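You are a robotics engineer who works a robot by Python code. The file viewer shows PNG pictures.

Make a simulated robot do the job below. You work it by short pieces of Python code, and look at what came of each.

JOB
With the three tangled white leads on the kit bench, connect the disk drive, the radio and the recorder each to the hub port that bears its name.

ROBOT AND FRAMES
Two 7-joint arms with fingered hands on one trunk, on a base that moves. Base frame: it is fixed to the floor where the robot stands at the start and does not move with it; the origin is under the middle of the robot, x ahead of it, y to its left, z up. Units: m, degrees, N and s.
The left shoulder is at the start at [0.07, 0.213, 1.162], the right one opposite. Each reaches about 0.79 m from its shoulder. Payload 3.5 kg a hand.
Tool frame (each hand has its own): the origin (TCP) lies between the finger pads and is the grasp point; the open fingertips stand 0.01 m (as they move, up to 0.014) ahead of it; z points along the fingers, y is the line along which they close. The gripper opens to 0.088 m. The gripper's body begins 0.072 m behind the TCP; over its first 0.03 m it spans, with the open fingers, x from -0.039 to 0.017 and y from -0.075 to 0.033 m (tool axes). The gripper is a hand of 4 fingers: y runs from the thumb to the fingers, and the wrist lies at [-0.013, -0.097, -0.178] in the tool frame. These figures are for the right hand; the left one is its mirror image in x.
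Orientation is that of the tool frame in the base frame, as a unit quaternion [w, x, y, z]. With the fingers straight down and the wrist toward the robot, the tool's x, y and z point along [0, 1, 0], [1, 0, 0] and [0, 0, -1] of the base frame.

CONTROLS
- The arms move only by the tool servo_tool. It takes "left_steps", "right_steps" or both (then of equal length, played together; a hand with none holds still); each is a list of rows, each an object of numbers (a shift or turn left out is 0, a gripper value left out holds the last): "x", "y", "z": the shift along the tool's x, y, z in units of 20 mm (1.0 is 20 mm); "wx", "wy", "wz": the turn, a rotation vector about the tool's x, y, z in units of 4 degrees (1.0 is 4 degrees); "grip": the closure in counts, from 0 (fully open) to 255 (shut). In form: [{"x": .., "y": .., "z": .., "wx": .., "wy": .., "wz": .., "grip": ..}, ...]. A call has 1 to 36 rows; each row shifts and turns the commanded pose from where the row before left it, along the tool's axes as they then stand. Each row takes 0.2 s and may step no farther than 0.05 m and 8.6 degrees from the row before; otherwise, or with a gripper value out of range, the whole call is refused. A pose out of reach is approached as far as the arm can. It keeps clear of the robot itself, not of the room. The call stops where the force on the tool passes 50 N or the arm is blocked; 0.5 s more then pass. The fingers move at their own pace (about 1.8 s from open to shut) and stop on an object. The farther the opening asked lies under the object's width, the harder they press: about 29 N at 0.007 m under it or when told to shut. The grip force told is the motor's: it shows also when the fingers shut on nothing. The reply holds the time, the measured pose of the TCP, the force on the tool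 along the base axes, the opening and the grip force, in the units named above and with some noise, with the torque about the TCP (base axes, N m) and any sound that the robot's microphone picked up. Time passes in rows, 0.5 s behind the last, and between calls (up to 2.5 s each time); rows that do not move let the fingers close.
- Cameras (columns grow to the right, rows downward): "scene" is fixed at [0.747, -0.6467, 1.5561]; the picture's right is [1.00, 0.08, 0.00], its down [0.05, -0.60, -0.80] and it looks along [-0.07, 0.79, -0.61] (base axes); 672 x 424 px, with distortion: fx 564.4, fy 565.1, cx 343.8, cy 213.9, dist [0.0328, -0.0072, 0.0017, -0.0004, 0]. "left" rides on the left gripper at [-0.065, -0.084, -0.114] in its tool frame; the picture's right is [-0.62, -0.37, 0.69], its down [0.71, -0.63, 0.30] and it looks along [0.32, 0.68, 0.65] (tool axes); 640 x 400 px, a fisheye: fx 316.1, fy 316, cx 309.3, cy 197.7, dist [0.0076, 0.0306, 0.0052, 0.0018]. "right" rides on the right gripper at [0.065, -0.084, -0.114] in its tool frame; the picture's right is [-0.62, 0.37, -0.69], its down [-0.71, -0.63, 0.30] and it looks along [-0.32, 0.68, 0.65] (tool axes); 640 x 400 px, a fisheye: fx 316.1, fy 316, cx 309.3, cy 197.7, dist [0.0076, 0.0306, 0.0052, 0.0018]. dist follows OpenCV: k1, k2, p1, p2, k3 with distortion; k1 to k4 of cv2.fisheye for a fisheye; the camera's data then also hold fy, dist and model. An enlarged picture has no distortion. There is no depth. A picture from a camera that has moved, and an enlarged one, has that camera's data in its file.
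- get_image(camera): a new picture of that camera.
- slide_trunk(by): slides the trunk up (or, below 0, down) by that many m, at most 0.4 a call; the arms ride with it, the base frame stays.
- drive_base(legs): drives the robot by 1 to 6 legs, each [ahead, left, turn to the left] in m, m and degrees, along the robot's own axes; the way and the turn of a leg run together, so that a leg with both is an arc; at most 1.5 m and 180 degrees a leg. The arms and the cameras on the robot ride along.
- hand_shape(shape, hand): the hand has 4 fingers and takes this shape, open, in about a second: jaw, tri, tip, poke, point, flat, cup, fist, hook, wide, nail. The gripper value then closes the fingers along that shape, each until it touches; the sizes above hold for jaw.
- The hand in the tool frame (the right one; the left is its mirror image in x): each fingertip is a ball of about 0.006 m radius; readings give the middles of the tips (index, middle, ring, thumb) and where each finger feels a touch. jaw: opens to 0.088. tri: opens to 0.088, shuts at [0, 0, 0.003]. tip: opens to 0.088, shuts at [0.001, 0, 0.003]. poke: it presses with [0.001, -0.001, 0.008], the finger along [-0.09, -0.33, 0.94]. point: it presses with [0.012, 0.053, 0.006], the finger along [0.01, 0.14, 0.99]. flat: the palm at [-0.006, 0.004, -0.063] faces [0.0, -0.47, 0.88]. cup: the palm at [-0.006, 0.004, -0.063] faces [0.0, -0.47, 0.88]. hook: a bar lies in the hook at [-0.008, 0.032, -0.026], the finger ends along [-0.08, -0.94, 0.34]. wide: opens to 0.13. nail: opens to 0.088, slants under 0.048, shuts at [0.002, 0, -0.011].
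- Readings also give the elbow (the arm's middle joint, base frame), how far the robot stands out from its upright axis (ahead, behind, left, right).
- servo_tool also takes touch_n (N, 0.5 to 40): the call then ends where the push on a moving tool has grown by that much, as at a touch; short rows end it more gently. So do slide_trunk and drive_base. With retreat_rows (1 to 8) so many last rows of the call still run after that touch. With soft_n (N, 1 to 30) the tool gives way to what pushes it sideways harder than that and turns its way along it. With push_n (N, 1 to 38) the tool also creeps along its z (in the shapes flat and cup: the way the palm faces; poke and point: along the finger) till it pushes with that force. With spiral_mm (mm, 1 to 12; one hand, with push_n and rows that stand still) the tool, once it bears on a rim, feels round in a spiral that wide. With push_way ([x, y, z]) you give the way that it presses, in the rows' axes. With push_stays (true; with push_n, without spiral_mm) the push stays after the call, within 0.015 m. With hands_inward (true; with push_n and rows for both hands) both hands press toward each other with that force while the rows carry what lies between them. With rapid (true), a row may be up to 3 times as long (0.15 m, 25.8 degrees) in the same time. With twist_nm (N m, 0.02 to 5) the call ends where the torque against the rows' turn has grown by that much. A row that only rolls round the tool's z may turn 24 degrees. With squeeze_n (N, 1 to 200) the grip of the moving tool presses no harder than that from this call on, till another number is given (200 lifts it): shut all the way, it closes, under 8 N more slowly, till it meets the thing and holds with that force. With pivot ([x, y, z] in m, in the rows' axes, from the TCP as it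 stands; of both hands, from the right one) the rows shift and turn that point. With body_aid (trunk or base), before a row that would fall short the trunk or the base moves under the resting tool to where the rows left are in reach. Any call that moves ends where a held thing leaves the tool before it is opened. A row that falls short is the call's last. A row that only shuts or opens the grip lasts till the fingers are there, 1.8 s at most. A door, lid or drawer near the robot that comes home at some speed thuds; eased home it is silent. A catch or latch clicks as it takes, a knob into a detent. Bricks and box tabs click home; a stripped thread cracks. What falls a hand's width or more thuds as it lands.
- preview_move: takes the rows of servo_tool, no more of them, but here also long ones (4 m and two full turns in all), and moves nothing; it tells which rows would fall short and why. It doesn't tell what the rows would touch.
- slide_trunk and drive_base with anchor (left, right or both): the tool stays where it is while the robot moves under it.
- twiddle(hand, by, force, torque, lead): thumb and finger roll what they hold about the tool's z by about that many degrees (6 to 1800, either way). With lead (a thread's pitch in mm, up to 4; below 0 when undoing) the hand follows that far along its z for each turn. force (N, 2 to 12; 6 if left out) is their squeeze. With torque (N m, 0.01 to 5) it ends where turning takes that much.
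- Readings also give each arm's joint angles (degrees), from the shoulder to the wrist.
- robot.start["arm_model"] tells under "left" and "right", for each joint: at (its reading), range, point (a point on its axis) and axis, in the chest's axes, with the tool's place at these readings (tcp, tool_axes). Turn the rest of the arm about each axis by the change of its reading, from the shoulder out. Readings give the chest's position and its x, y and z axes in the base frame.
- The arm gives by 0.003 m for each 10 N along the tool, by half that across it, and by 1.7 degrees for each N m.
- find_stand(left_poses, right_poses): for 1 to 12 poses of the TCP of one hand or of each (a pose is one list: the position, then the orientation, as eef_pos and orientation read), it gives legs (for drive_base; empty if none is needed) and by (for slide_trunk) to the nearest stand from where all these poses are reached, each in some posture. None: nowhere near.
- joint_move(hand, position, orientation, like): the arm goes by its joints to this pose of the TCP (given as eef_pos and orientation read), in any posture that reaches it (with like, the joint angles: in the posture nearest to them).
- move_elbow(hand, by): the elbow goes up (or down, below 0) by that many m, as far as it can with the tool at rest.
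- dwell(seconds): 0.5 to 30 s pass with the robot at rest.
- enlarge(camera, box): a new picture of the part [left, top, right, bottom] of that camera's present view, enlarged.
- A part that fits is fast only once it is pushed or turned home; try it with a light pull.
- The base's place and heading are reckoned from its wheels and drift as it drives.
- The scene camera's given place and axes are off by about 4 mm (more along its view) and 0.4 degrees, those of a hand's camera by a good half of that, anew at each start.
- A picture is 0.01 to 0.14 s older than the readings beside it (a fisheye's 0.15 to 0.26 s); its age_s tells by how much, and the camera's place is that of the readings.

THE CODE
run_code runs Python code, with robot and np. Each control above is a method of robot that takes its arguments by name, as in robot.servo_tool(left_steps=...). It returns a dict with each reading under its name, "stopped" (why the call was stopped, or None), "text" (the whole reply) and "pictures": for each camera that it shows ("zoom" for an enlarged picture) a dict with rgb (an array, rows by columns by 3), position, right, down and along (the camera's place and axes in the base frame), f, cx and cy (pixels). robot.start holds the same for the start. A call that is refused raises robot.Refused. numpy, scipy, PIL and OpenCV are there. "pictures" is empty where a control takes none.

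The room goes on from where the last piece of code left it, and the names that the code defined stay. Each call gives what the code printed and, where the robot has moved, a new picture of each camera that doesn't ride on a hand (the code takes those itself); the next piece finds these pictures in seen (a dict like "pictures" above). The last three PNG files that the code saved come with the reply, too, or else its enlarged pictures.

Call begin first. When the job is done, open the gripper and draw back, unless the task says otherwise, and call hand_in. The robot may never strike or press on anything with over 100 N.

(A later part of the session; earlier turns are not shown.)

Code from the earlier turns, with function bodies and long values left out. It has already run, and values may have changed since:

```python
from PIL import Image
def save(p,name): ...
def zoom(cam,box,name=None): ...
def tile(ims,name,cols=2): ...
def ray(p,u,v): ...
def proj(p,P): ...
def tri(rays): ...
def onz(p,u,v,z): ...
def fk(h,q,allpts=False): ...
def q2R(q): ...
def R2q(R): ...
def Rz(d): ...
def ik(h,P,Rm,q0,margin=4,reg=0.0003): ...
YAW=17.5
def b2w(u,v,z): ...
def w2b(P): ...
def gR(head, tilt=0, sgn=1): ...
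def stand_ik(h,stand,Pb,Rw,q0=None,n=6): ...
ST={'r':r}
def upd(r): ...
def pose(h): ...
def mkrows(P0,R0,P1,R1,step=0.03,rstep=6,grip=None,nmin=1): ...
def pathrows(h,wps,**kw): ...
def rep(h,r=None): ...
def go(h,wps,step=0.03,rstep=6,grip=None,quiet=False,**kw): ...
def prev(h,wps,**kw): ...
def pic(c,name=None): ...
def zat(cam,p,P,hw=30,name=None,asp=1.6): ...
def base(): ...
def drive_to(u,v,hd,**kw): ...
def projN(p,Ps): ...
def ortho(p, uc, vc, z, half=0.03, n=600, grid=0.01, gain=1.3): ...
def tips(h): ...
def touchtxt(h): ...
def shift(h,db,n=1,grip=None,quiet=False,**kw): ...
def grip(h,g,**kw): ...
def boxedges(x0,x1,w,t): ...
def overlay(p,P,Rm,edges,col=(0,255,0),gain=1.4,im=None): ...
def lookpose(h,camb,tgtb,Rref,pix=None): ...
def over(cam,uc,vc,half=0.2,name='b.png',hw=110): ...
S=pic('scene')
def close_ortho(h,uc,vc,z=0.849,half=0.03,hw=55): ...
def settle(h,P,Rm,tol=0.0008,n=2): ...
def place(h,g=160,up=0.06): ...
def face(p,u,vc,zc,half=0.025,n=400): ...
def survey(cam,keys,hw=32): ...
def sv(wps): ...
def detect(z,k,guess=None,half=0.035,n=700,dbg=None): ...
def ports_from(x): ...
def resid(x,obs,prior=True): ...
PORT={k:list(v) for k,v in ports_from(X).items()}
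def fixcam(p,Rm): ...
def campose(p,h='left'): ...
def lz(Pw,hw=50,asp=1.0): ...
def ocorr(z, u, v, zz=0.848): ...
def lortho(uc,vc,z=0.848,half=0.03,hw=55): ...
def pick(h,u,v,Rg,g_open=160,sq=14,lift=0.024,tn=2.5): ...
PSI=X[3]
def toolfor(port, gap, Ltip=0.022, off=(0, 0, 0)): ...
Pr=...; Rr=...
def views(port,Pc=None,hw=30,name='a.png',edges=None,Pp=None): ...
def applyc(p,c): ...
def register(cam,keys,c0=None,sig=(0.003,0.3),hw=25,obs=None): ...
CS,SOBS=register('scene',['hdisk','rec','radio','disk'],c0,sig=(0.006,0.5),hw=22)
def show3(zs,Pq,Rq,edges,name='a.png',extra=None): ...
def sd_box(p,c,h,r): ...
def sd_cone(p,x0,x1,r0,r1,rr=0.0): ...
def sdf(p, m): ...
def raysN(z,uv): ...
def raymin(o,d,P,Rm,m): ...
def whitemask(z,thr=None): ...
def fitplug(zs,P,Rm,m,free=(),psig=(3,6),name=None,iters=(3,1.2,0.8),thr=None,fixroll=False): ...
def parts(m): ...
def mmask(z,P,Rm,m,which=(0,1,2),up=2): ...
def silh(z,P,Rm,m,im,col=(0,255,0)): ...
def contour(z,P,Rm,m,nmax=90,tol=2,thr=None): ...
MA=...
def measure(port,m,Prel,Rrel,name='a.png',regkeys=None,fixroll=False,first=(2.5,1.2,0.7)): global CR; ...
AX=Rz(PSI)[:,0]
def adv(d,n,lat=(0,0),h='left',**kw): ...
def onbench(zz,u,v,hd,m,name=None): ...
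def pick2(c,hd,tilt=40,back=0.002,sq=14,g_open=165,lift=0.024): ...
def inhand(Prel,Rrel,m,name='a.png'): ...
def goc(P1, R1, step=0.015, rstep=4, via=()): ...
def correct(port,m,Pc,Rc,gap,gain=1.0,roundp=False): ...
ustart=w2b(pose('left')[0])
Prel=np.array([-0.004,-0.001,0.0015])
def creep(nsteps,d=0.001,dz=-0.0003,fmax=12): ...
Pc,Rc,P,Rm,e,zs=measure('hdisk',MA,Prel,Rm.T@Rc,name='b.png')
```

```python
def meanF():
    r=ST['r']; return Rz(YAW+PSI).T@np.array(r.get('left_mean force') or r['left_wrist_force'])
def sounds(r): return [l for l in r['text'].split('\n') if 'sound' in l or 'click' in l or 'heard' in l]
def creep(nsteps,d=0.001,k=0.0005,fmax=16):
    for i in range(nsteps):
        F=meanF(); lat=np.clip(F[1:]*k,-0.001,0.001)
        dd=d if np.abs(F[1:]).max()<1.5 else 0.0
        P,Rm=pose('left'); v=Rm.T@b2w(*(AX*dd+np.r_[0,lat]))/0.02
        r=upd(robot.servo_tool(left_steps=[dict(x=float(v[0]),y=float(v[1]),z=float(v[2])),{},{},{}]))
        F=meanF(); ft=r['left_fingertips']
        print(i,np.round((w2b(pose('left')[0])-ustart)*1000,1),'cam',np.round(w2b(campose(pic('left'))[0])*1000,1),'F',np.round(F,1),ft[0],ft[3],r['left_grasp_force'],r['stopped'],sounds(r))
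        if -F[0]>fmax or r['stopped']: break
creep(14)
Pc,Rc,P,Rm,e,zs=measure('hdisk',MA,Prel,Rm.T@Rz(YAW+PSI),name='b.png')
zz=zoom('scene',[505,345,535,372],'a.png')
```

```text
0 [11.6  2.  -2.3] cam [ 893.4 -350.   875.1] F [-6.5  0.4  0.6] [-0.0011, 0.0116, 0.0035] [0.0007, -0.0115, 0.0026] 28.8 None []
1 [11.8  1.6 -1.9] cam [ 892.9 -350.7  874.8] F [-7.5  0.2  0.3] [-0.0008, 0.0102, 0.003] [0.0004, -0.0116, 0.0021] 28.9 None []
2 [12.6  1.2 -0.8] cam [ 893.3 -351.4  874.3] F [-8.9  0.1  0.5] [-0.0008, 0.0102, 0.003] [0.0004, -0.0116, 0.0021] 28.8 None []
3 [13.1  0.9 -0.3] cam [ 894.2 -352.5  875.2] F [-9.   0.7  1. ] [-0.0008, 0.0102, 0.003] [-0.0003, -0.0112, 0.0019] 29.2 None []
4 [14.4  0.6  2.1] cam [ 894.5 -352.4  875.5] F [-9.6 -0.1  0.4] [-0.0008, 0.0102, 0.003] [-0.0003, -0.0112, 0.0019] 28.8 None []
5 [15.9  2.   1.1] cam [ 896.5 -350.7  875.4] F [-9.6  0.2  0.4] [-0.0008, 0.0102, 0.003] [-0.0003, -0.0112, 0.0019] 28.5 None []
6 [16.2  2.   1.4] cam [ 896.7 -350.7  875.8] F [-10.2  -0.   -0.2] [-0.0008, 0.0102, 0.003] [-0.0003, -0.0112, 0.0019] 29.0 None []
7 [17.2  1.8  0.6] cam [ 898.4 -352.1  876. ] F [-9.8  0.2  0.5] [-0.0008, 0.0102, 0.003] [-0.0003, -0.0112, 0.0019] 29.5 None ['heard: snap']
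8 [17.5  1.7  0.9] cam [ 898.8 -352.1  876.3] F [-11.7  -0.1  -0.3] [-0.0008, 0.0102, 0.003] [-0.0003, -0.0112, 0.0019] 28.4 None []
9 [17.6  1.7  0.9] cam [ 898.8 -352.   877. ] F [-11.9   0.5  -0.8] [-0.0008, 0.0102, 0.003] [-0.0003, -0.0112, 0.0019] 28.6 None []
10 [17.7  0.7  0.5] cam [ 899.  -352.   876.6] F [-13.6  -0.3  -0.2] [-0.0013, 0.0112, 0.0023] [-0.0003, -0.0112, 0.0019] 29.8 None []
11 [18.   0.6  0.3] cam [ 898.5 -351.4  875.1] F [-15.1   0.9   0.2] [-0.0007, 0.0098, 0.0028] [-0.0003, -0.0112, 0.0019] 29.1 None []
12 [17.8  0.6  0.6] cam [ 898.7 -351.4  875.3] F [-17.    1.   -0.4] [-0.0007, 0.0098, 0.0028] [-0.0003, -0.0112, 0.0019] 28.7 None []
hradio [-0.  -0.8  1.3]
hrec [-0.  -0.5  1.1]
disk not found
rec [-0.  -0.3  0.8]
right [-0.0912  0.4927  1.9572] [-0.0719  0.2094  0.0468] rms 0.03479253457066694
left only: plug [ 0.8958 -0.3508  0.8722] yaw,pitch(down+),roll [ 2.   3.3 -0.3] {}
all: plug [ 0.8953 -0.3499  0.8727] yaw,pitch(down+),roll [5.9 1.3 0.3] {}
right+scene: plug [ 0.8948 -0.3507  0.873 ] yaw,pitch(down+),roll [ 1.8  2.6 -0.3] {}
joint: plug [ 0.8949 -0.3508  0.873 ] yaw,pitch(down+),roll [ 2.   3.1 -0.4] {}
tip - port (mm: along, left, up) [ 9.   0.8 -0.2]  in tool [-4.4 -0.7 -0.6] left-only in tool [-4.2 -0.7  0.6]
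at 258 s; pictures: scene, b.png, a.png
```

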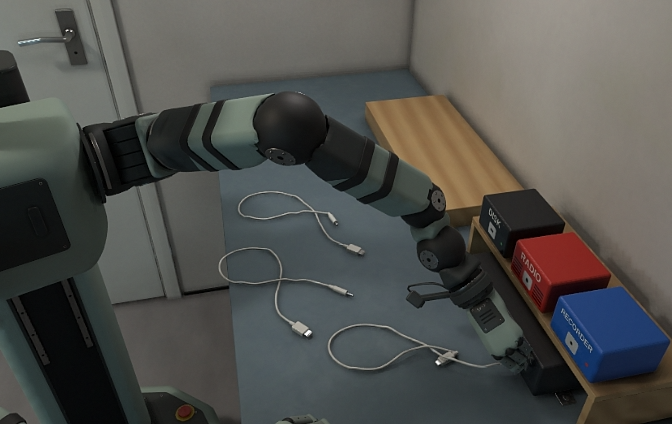

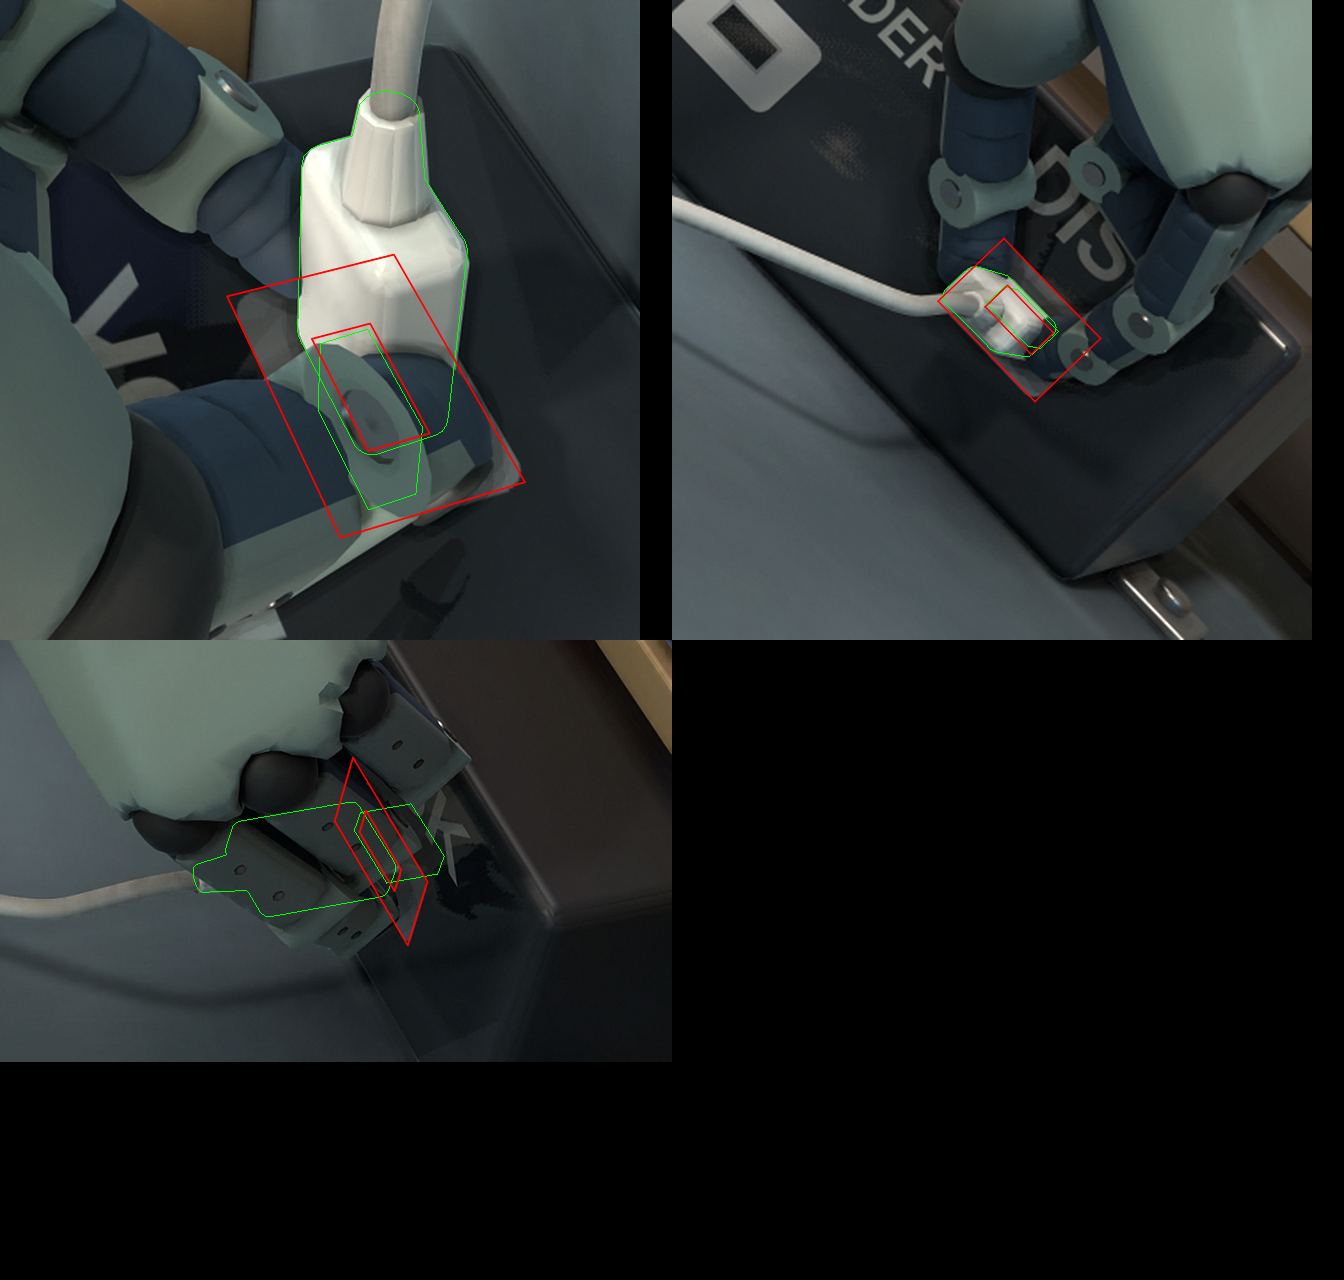

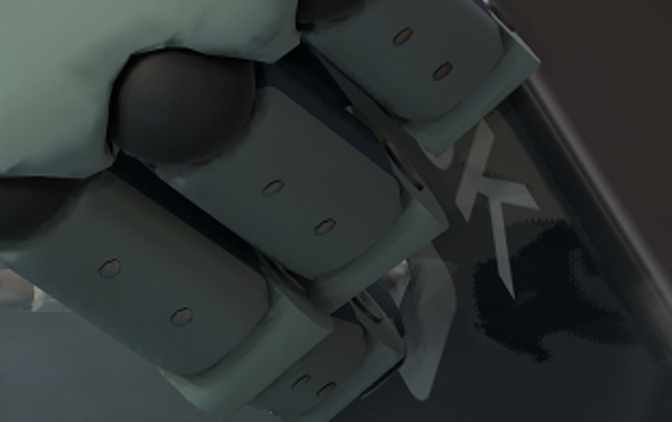

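```python
def unload(target=2.0,k=0.0005):
    for i in range(16):
        F=meanF()
        if F[0]>=target-0.5: break
        dd=-min(0.003,max(0.0005,(target-F[0])*0.0005)); lat=np.clip(F[1:]*k,-0.001,0.001)
        P,Rm=pose('left'); v=Rm.T@b2w(*(AX*dd+np.r_[0,lat]))/0.02
        r=upd(robot.servo_tool(left_steps=[dict(x=float(v[0]),y=float(v[1]),z=float(v[2])),{},{},{}]))
        print(i,np.round((w2b(pose('left')[0])-ustart)*1000,1),'F',np.round(meanF(),1),r['stopped'],sounds(r))
def release(g=175):
    r=upd(robot.servo_tool(left_steps=[{'grip':x} for x in (220,210,200,190,g)]+[{}])); rep('left'); print(sounds(r))
    P,Rm=pose('left')
    r=shift('left',w2b(-Rm[:,2]*0.02)+np.array([0,0,0.005]),n=4,touch_n=4); print(sounds(r))
    shift('left',(-0.04,0,0.04),n=4)
unload(2.0)
adv(0.0012,1)
release()
upd(robot.dwell(seconds=0.5))
zz=zoom('scene',[490,335,550,385],'a.png'); pic('left','b.png')
Pc,Rc,_=fitplug([applyc(zz,CS)],b2w(*PORT['hdisk'])-0.0135*Rz(YAW+PSI)[:,0],Rz(YAW+PSI),MA,psig=(0.5,3))
```

```text
0 [18.1  1.9  0.9] F [-13.4  -0.6  -0.1] None []
1 [17.3  1.3 -0.2] F [-9.7 -1.2 -0.8] None []
2 [16.4  1.9 -2.2] F [-4.6 -1.6 -0.4] None []
3 [14.8  2.4 -1.4] F [ 0.3 -0.5  0.6] None []
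4 [14.6  2.4 -1.5] F [ 3.4 -0.   1.1] None []
t=263.1 left b=[ 0.8953 -0.3513  0.8739] F=[1.6, 0.5, 1.0] mean=None open=0.0106 gf=29.1 q=[120.  22. -44.  83. -37.  20. -54.] stop=None
    [[-0.0013, 0.0109, 0.0031], [0.007, -0.0016, -0.0493], [0.0206, -0.0025, -0.0551], [0.0015, -0.0111, 0.0017]] ['left_touch: [[-0.0008, 0.0082, 0.0027], -, -, [0.001, -0.0083, 0.0024]]'] []
t=265.0 left b=[ 0.895  -0.3511  0.8738] F=[-0.2, 1.4, 0.3] mean=[0.43, -0.22, 0.53] open=0.028 gf=0.0 q=[120.  22. -44.  83. -37.  20. -54.] stop=None
[]
t=266.6 left b=[ 0.8822 -0.3507  0.8954] F=[0.0, 0.7, 0.9] mean=None open=0.0281 gf=0.1 q=[124.  19. -46.  88. -37.  19. -55.] stop=None
[]
t=268.0 left b=[ 0.8419 -0.3522  0.9343] F=[-0.3, 0.5, 0.3] mean=None open=0.0281 gf=0.1 q=[132.  12. -48.  99. -38.  20. -56.] stop=None
plug [ 0.8946 -0.3509  0.8722] yaw,pitch(down+),roll [-1.5 -1.3  2. ] {}
at 268 s; pictures: scene, a.png, b.png
```

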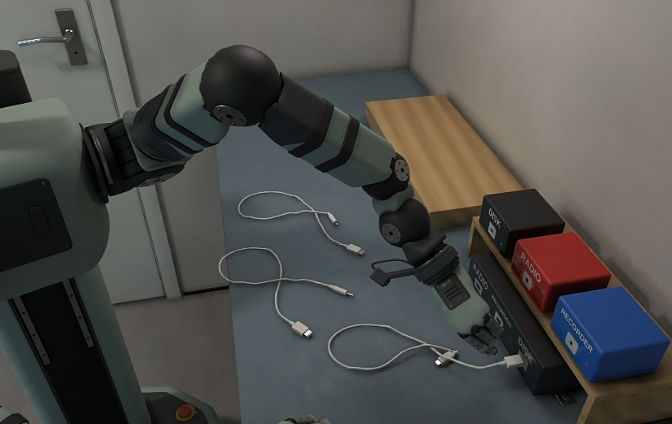

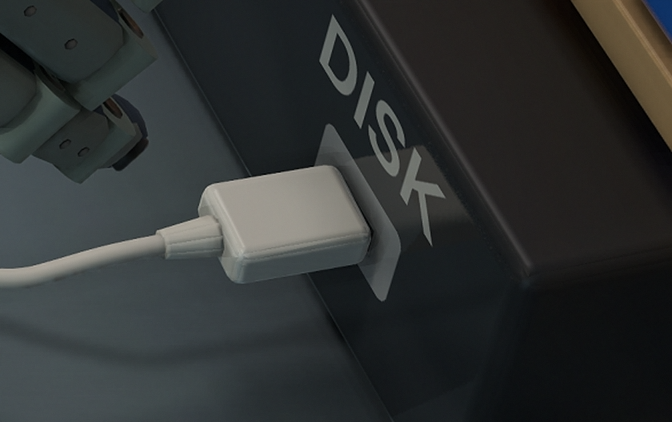

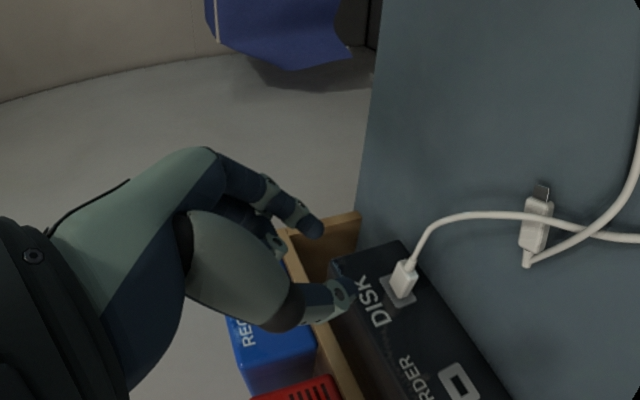

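```python
go('left',[(b2w(0.80,-0.33,1.0),gR(10,10))])
CS,SOBS=register('scene',['hradio','hrec','rec','radio','disk'],CS,sig=(0.004,0.4),hw=22)
def sortho(uc=0.70,vc=-0.15,half=0.33,name='b.png'):
    Image.fromarray(ortho(applyc(zoom('scene',[200,130,560,424]),CS),uc,vc,0.843,half=half,n=900,grid=0.05)).save(name)
zz=lz(b2w(0.76,-0.29,0.845),110)
tile([ortho(zz,0.74,-0.28,0.843,half=0.14,n=700,grid=0.02),ortho(zz,0.77,-0.305,0.847,half=0.04,n=700)],'a.png')
sortho()
```

```text
t=270.2 left b=[ 0.8008 -0.3306  0.9998] F=[0.0, 0.9, 0.1] mean=None open=0.0281 gf=0.2 q=[146.  15. -50.  93. -43. -14. -33.] stop=None
   err mm [ 0.8 -0.6 -0.2] deg 0.19
hradio not found
hrec not found
rec [-0.  -0.2  0.2]
radio [-0.  -0.1 -0.2]
disk [-0.  -0.2 -0.3]
scene [11.6704 15.3397  1.3579] [ 0.2974 -0.0312  0.8874] rms 0.027082814194037894
at 270 s; pictures: scene, a.png, b.png
```

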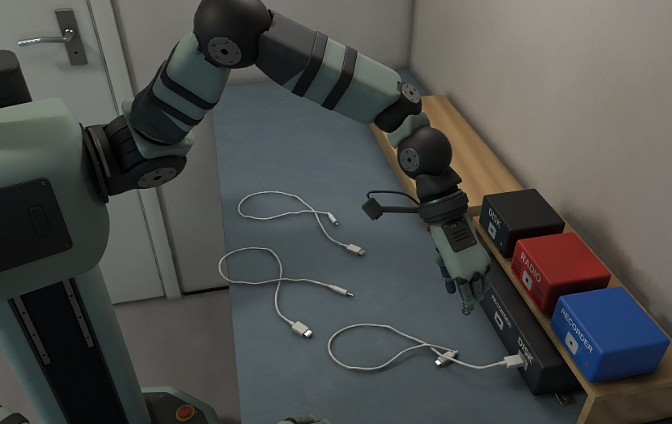

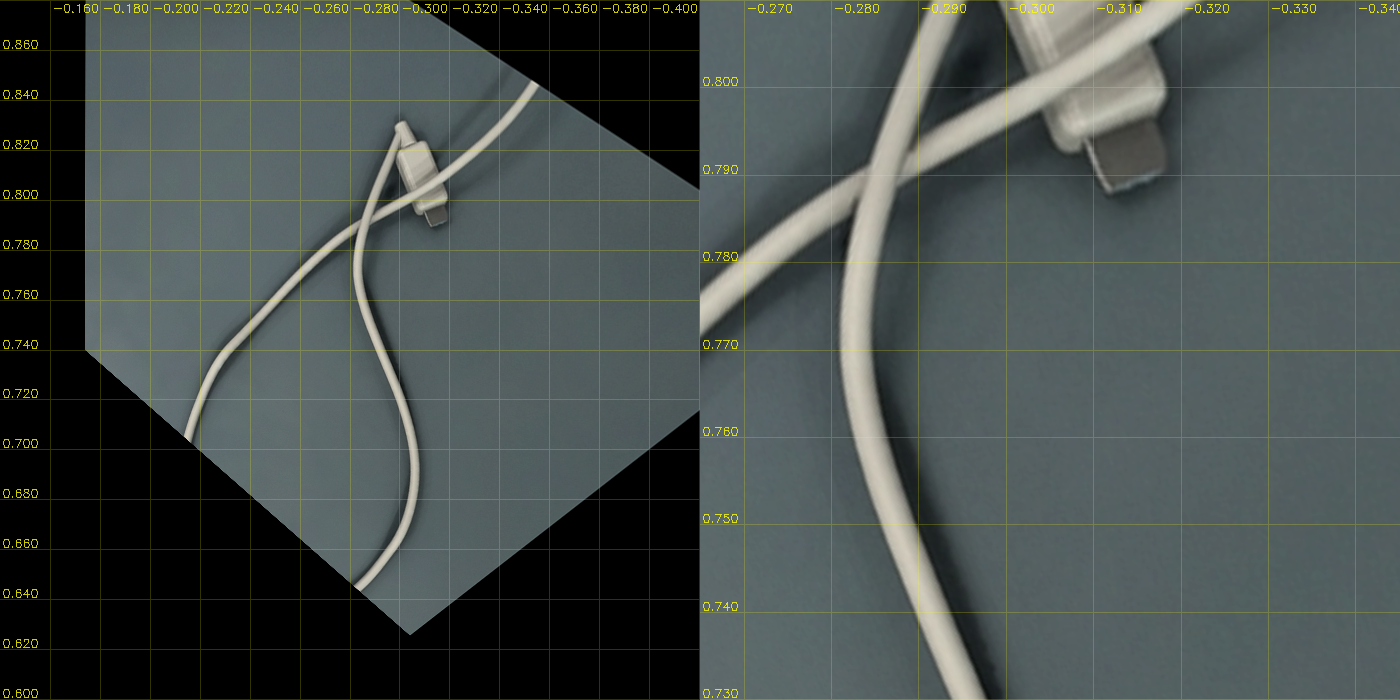

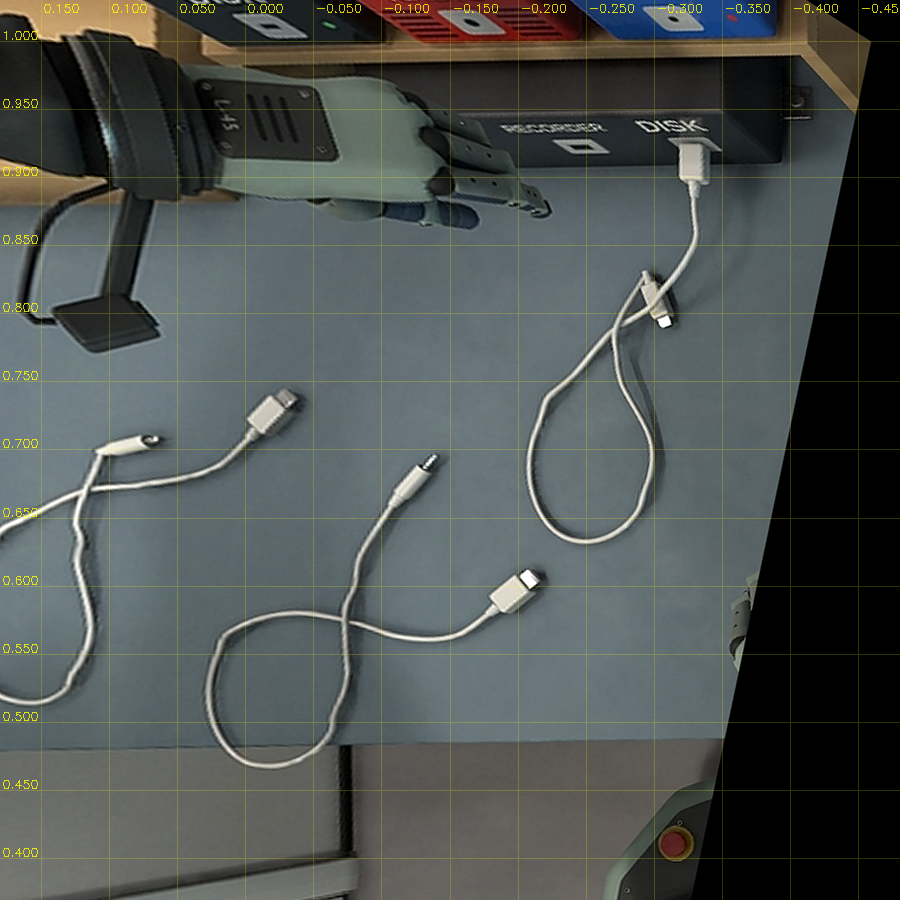

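```python
Rg=gR(20,0)
wp=[(b2w(0.835,-0.325,0.90),Rg)]
prev('left',wp+[(b2w(0.817,-0.303,0.85),Rg),(b2w(0.845,-0.293,0.855),Rg),(b2w(0.81,-0.31,0.90),Rg),(b2w(0.76,-0.38,0.89),gR(80,0)),(b2w(0.74,-0.40,0.85),gR(130,0))])
go('left',wp,grip=175)
zz=lz(b2w(0.81,-0.305,0.845),60)
z3=applyc(zat('scene',applyc(S,CS),b2w(0.81,-0.305,0.845),25),CS)
MC=dict(round=False,L=22,W=12,T=7,r=1.8,Lr=9,r0=2.8,r1=2.2,Lm=7,Wm=8.3,Tm=2.6)
tile([ortho(zz,0.81,-0.305,0.846,half=0.04,n=700),ortho(z3,0.81,-0.305,0.846,half=0.04,n=700)],'a.png')
```

```text
every row is in reach
left fingertips at the last pose, as now bent (base frame): [[0.837, -0.142, 0.846], [0.818, -0.157, 0.89], [0.805, -0.152, 0.897], [0.814, -0.175, 0.848]]
t=271.5 left b=[ 0.8338 -0.3253  0.8997] F=[0.2, -0.1, 0.1] mean=None open=0.0273 gf=0.1 q=[134.  30. -43.  83. -40. -11. -26.] stop=None
   err mm [-1.2 -0.3 -0.3] deg 0.46
at 271 s; pictures: scene, a.png
```

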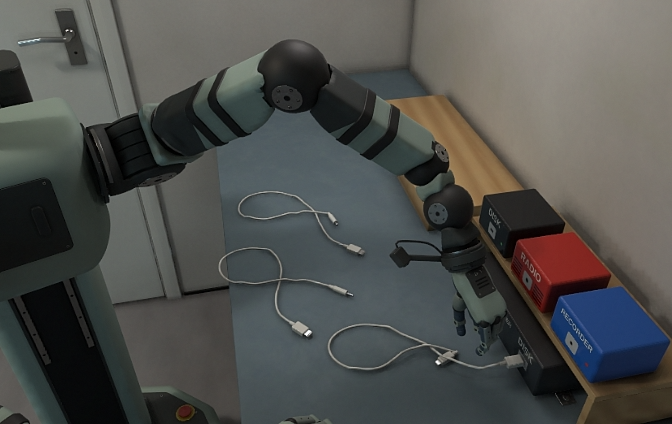

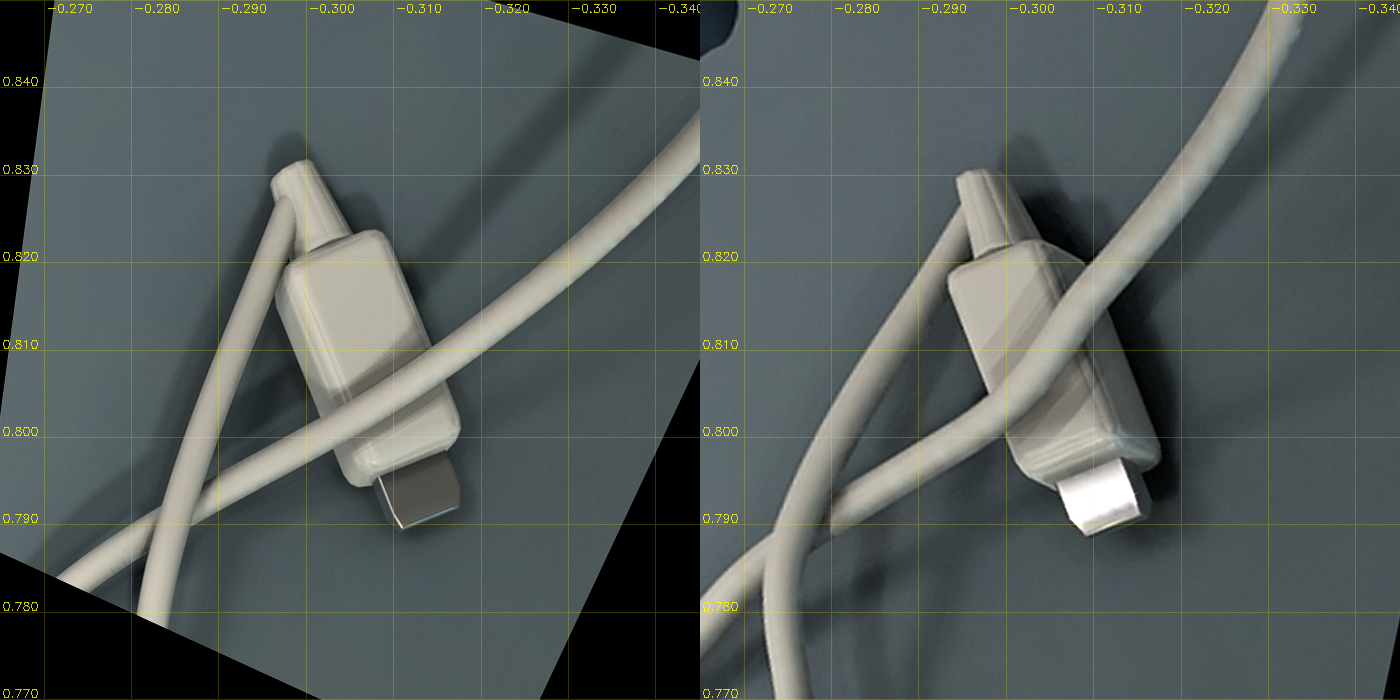

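```python
c=np.array([0.809,-0.306,0]); a=Rz(22)[:,0]; l=Rz(22)[:,1]
Rg=gR(22,0)
def at(s,lat,z): q=c+a*s+l*lat; return b2w(q[0],q[1],z)
go('left',[(at(0.027,0.003,0.87),Rg)],quiet=True)
go('left',[(at(0.027,0.003,0.857),Rg)],step=0.005)
shift('left',(0,0,-0.01),n=10,touch_n=2.5); print(tips('left')[[0,3]])
P=pose('left')[0]; e=w2b(at(0.007,0.002,0)-P)
shift('left',(e[0],e[1],0.001),n=6,touch_n=4); print(tips('left')[[0,3]])
grip('left',255,squeeze_n=14)
upd(robot.dwell(seconds=0.7)); rep('left')
z1=lz(pose('left')[0],60); z3=applyc(zat('scene',applyc(S,CS),b2w(0.81,-0.305,0.845),25),CS)
tile([z1['rgb'],z3['rgb']],'a.png')
```

```text
t=273.4 left b=[ 0.8332 -0.2936  0.859 ] F=[0.0, 0.2, 0.9] mean=None open=0.0273 gf=0.1 q=[131.  34. -44.  86. -41.  -6. -30.] stop=None
   err mm [ 0.3 -0.5  2. ] deg 0.4
t=276.2 left b=[ 0.835  -0.2944  0.8493] F=[0.9, -0.2, 1.0] mean=None open=0.0291 gf=0.1 q=[130.  34. -43.  86. -41.  -5. -30.] stop=stopped in row 10 (left hand): the force on the tool changed by as much as was asked; the commanded pose now lies on the row's line, as far along as the tool got
[[ 0.8435 -0.3124  0.8471]
 [ 0.8286 -0.2749  0.8468]]
t=278.4 left b=[ 0.8157 -0.3007  0.851 ] F=[0.5, 0.8, 0.0] mean=None open=0.0288 gf=0.0 q=[131.  31. -43.  91. -40.  -2. -30.] stop=None
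[[ 0.8242 -0.3187  0.8487]
 [ 0.8093 -0.2812  0.8486]]
t=280.7 left b=[ 0.8157 -0.3007  0.8515] F=[0.4, 1.0, 0.6] mean=[0.0, -0.01, 0.23] open=0.0043 gf=14.2 q=[131.  31. -43.  91. -40.  -2. -30.] stop=None
[[-0.0013, 0.0061, 0.0039], [0.0063, -0.0029, -0.0479], [0.0208, -0.0061, -0.0528], [0.0007, -0.0133, 0.0033]] ['left_touch: [[-0.0009, 0.0028, 0.0041], -, -, [0.0001, -0.0101, 0.0032]]']
t=281.4 left b=[ 0.8139 -0.3002  0.8525] F=[0.6, -1.1, 1.8] mean=[0.33, -0.21, 1.2] open=0.0034 gf=13.9 q=[131.  31. -43.  91. -40.  -2. -30.] stop=None
at 281 s; pictures: scene, a.png
```

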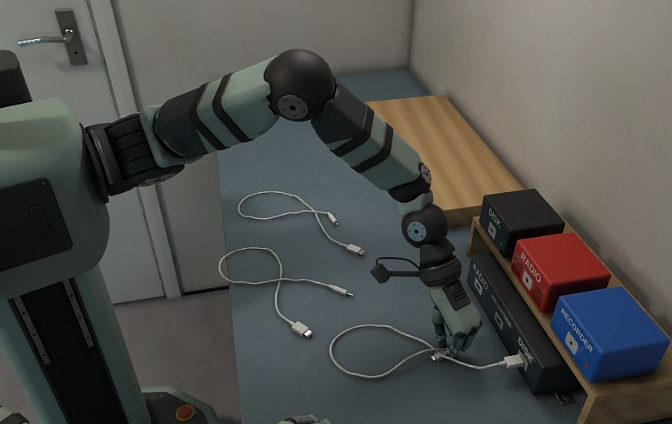

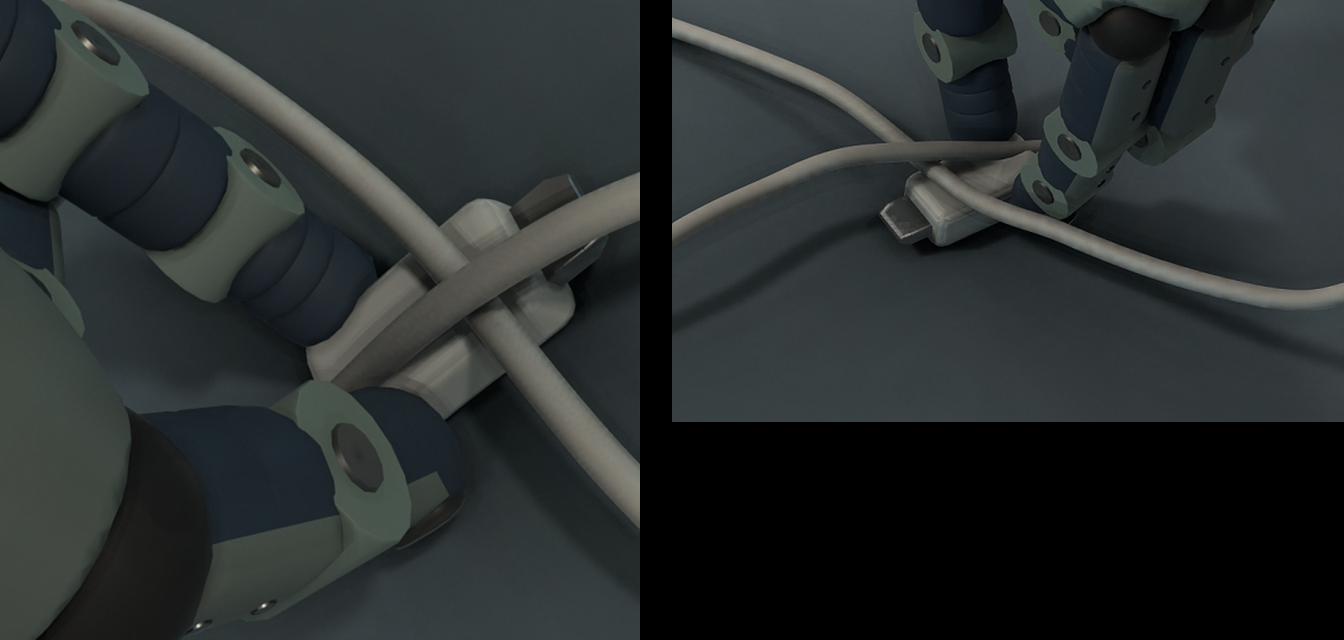

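```python
shift('left',tuple(Rz(35)[:,0]*0.04+np.array([0,0,0.001])),n=8,touch_n=4)
shift('left',(0,0.005,0.025),n=4,touch_n=4)
z1=lz(pose('left')[0],100); z3=applyc(zat('scene',applyc(S,CS),b2w(0.81,-0.285,0.855),45),CS)
tile([z1['rgb'],z3['rgb']],'a.png')
```

```text
t=283.4 left b=[ 0.8481 -0.2767  0.8531] F=[0.9, -0.6, 0.7] mean=None open=0.0033 gf=13.8 q=[130.  37. -44.  83. -42.  -7. -31.] stop=None
t=284.4 left b=[ 0.8468 -0.2776  0.8565] F=[-0.3, -0.4, 3.7] mean=None open=0.0024 gf=13.9 q=[131.  37. -45.  83. -43.  -7. -31.] stop=stopped in row 2 (left hand): the force on the tool changed by as much as was asked; the commanded pose now lies on the row's line, as far along as the tool got
at 284 s; pictures: scene, a.png
```

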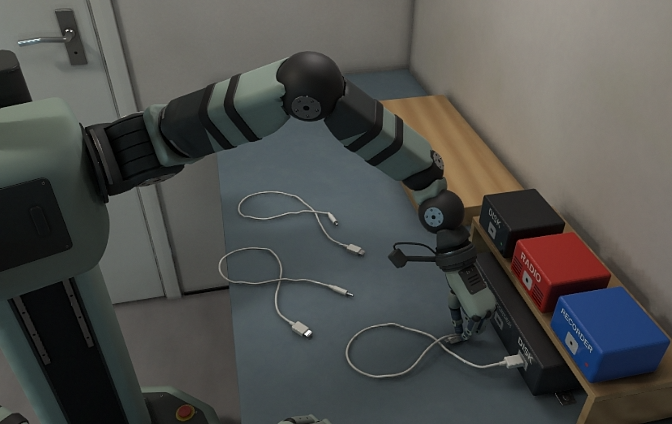

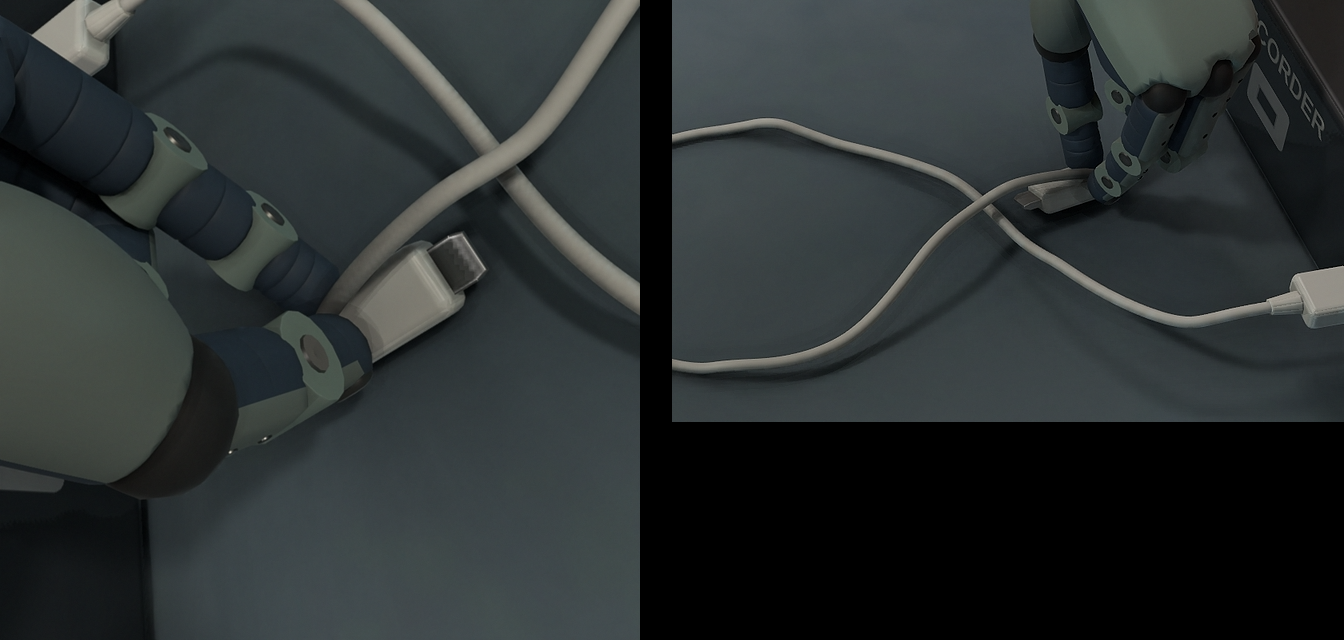

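```python
shift('left',(0,0,-0.003),n=2)
upd(robot.servo_tool(left_steps=[{'grip':x} for x in (240,230,220,205,190,175)]+[{}])); rep('left'); print(sounds(ST['r']))
shift('left',(0,0,0.04),n=4)
shift('left',(0.0,-0.025,0.0),n=2)
zz=lz(b2w(0.835,-0.28,0.845),60)
z3=applyc(zat('scene',applyc(S,CS),b2w(0.835,-0.28,0.845),25),CS)
tile([ortho(zz,0.835,-0.28,0.846,half=0.04,n=700),z3['rgb']],'a.png')
```

```text
t=285.0 left b=[ 0.8468 -0.2777  0.8562] F=[-1.2, -0.2, 6.6] mean=None open=0.0024 gf=13.9 q=[130.  37. -45.  83. -43.  -7. -31.] stop=None
t=288.4 left b=[ 0.8471 -0.2782  0.8568] F=[0.4, 0.5, -0.5] mean=[-0.08, -0.12, 0.67] open=0.0265 gf=0.1 q=[131.  37. -45.  83. -42.  -7. -31.] stop=None
[]
t=289.5 left b=[ 0.8468 -0.2765  0.8924] F=[0.8, 0.4, 0.1] mean=None open=0.0265 gf=0.1 q=[136.  34. -48.  85. -43. -10. -30.] stop=None
t=290.4 left b=[ 0.8479 -0.3016  0.8917] F=[0.2, 0.0, -0.7] mean=None open=0.0266 gf=0.1 q=[134.  33. -45.  82. -41. -11. -27.] stop=None
at 290 s; pictures: scene, a.png
```

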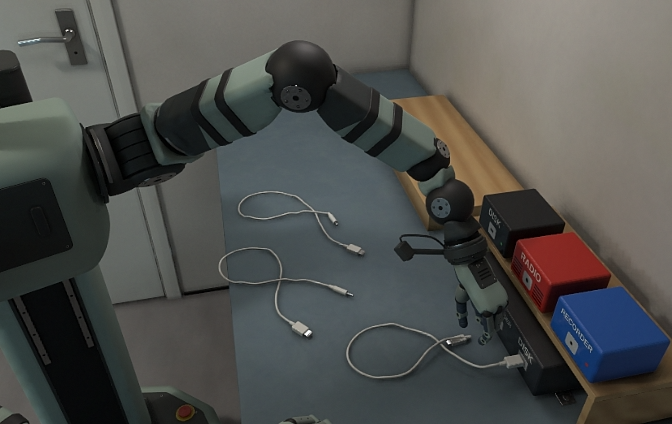

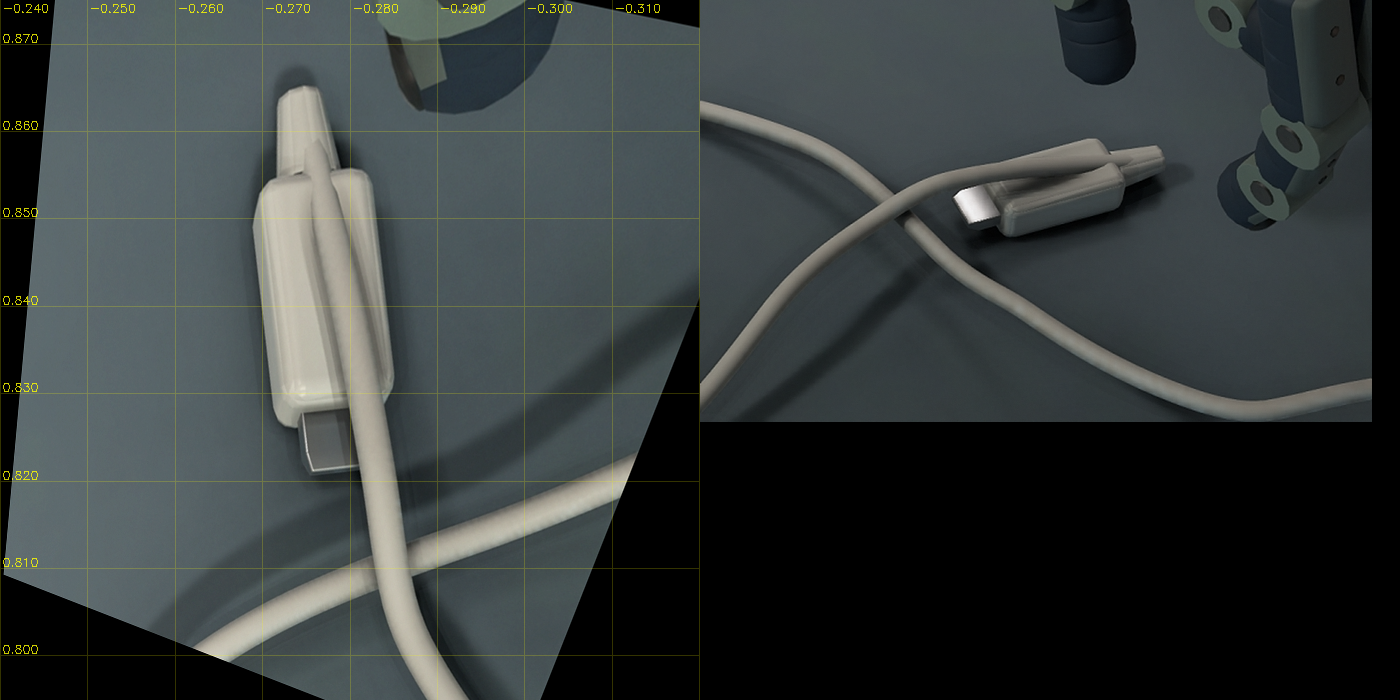

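```python
def pickz(c,hd_tool,tilt=0,sq=10,g_open=175,lift=0.02,press=0.0):
    h='left'; Rg=gR(hd_tool,tilt); t=np.array(c,float)-Rz(hd_tool)[:,0]*0.003*np.sin(np.radians(tilt))
    go(h,[(b2w(t[0],t[1],0.875),Rg)],grip=g_open,quiet=True)
    go(h,[(b2w(t[0],t[1],0.858),Rg)],step=0.008,quiet=True)
    P,_=campose(pic(h),h); P=(P+pose(h)[0])/2; e=w2b(b2w(t[0],t[1],0)-P); print('corr',e[:2])
    shift(h,(e[0]*0.8,e[1]*0.8,-0.006),n=4,quiet=True)
    shift(h,(0,0,-0.009),n=9,touch_n=2.5); print(tips(h)[[0,3]])
    if press: shift(h,(0,0,-press))
    Pk,Rk=campose(pic(h),h); print('cam-based',w2b(Pk))
    grip(h,255,squeeze_n=sq); upd(robot.dwell(seconds=0.8)); rep(h); print(ST['r'][h+'_fingertips'],touchtxt(h))
    if lift: shift(h,(0,0,lift),n=4); print(ST['r'][h+'_fingertips'],touchtxt(h))
    return Pk,Rk
MC.update(L=25,W=12,T=7.5)
Pk,Rk=pickz([0.843,-0.2775,0],6,sq=10)
z1=lz(pose('left')[0],60); z3=applyc(zat('scene',applyc(S,CS),pose('left')[0],25),CS)
tile([z1['rgb'],z3['rgb']],'a.png')
```

```text
corr [-0.0003  0.0001]
t=295.6 left b=[ 0.8434 -0.2783  0.8503] F=[-0.3, -1.2, 0.6] mean=None open=0.027 gf=0.1 q=[127.  42. -43.  74. -51. -16. -40.] stop=stopped in row 5 (left hand): the force on the tool changed by as much as was asked; the commanded pose now lies on the row's line, as far along as the tool got
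[[ 0.8457 -0.2977  0.8473]
 [ 0.8417 -0.2584  0.8469]]
cam-based [ 0.8438 -0.2777  0.85  ]
t=296.7 left b=[ 0.8426 -0.2783  0.852 ] F=[-0.6, 1.8, 2.1] mean=[0.11, 0.37, 1.86] open=0.0041 gf=7.7 q=[127.  42. -43.  74. -51. -16. -40.] stop=None
[[0.0004, 0.0109, 0.0041], [0.0067, -0.0032, -0.0388], [0.0216, -0.0061, -0.0475], [0.0, -0.0109, 0.0041]] ['left_touch: [[0.0, 0.007, 0.0038], -, -, [-0.0004, -0.0097, 0.0067]]']
t=297.5 left b=[ 0.8436 -0.2776  0.8499] F=[0.3, 1.4, 1.4] mean=[-0.02, 0.03, 1.45] open=0.0079 gf=10.3 q=[127.  42. -43.  74. -51. -16. -40.] stop=None
[[0.0002, 0.0115, 0.003], [0.007, -0.0031, -0.046], [0.0209, -0.0065, -0.0509], [-0.0004, -0.0091, 0.0019]] ['left_touch: [[-0.001, 0.0083, 0.004], -, -, [-0.0001, -0.0062, 0.0029]]']
t=298.8 left b=[ 0.8415 -0.2774  0.8701] F=[0.2, -1.1, 0.0] mean=None open=0.008 gf=10.1 q=[130.  40. -45.  76. -52. -17. -40.] stop=None
[[0.0002, 0.0115, 0.003], [0.0069, -0.0027, -0.0504], [0.0211, -0.004, -0.0558], [0.0005, -0.0091, 0.0016]] ['left_touch: [[-0.0002, 0.0085, 0.0033], -, -, [0.0003, -0.0055, 0.0031]]']
at 299 s; pictures: scene, a.png
```

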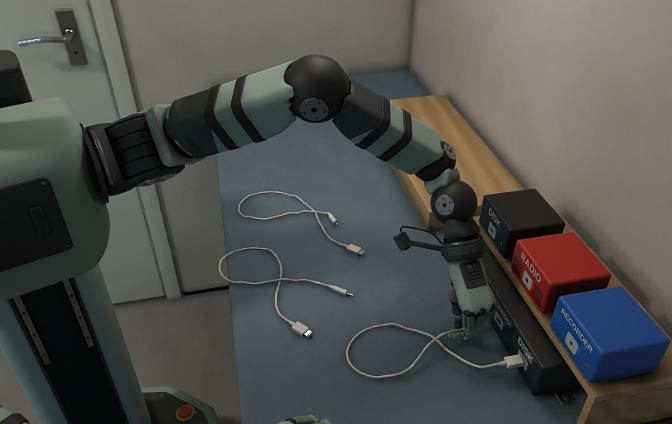

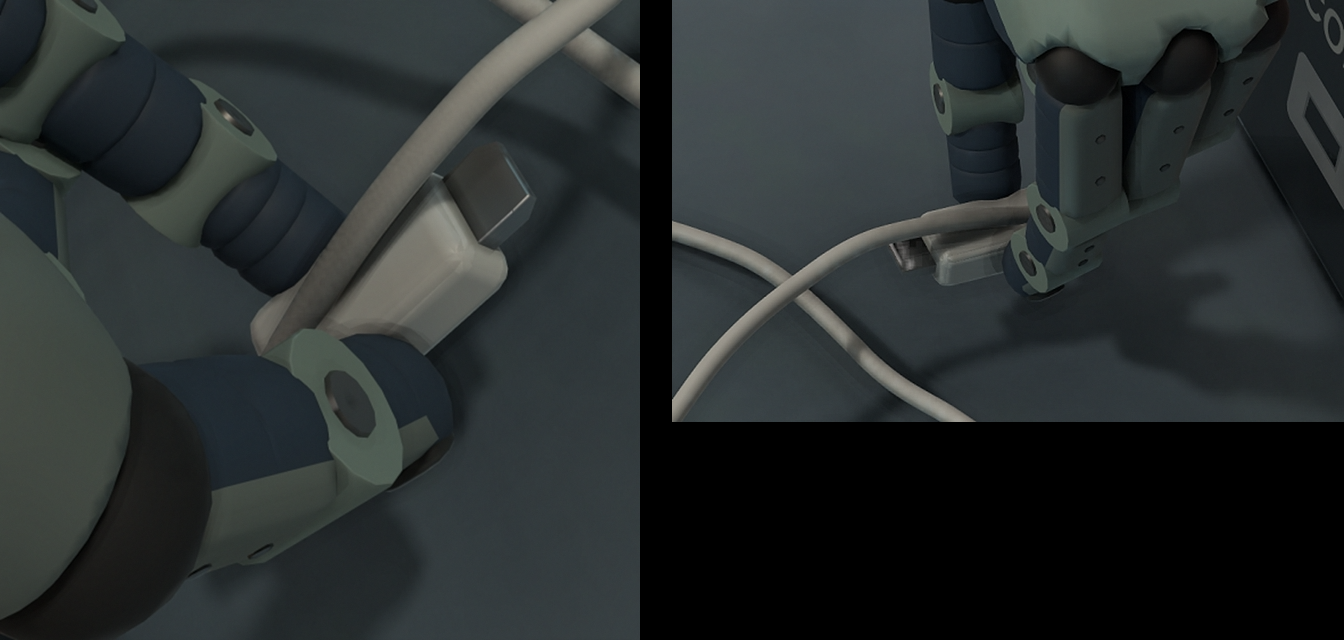

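```python
go('right',[(Pr+b2w(-0.09,-0.03,0),Rr)])
wp=[(b2w(0.825,-0.29,0.895),gR(10,0)),(b2w(0.77,-0.36,0.89),gR(60,0)),(b2w(0.745,-0.405,0.868),gR(130,0))]
prev('left',wp)
go('left',wp,step=0.015,rstep=5); print(ST['r']['left_fingertips'],touchtxt('left'))
z1=lz(pose('left')[0],100); pr=pic('right'); z3=zat('right',pr,pose('left')[0],60)
tile([z1['rgb'],z3['rgb']],'a.png')
```

```text
t=300.1 right b=[ 0.4933 -0.5009  0.9512] F=[-0.2, -0.3, -0.5] mean=None open=0.0069 gf=0.0 q=[ 85.   7.  62.  52. -35. -44. -73.] stop=None
   err mm [-2.3  1.5 -0.2] deg 0.13
every row is in reach
left fingertips at the last pose, as now bent (base frame): [[0.839, -0.153, 0.866], [0.826, -0.16, 0.919], [0.813, -0.154, 0.924], [0.828, -0.17, 0.867]]
t=306.2 left b=[ 0.745  -0.4042  0.8694] F=[0.1, -0.1, -0.1] mean=None open=0.008 gf=10.1 q=[114.  -2. -18.  67.  32. -52.  78.] stop=None
   err mm [0.  0.8 1.4] deg 0.36
[[0.0002, 0.0115, 0.003], [0.0069, -0.0027, -0.0504], [0.0211, -0.004, -0.0558], [0.0005, -0.0091, 0.0016]] ['left_touch: [[0.0001, 0.0077, 0.0026], -, -, [-0.0001, -0.0045, 0.0031]]']
at 306 s; pictures: scene, a.png
```

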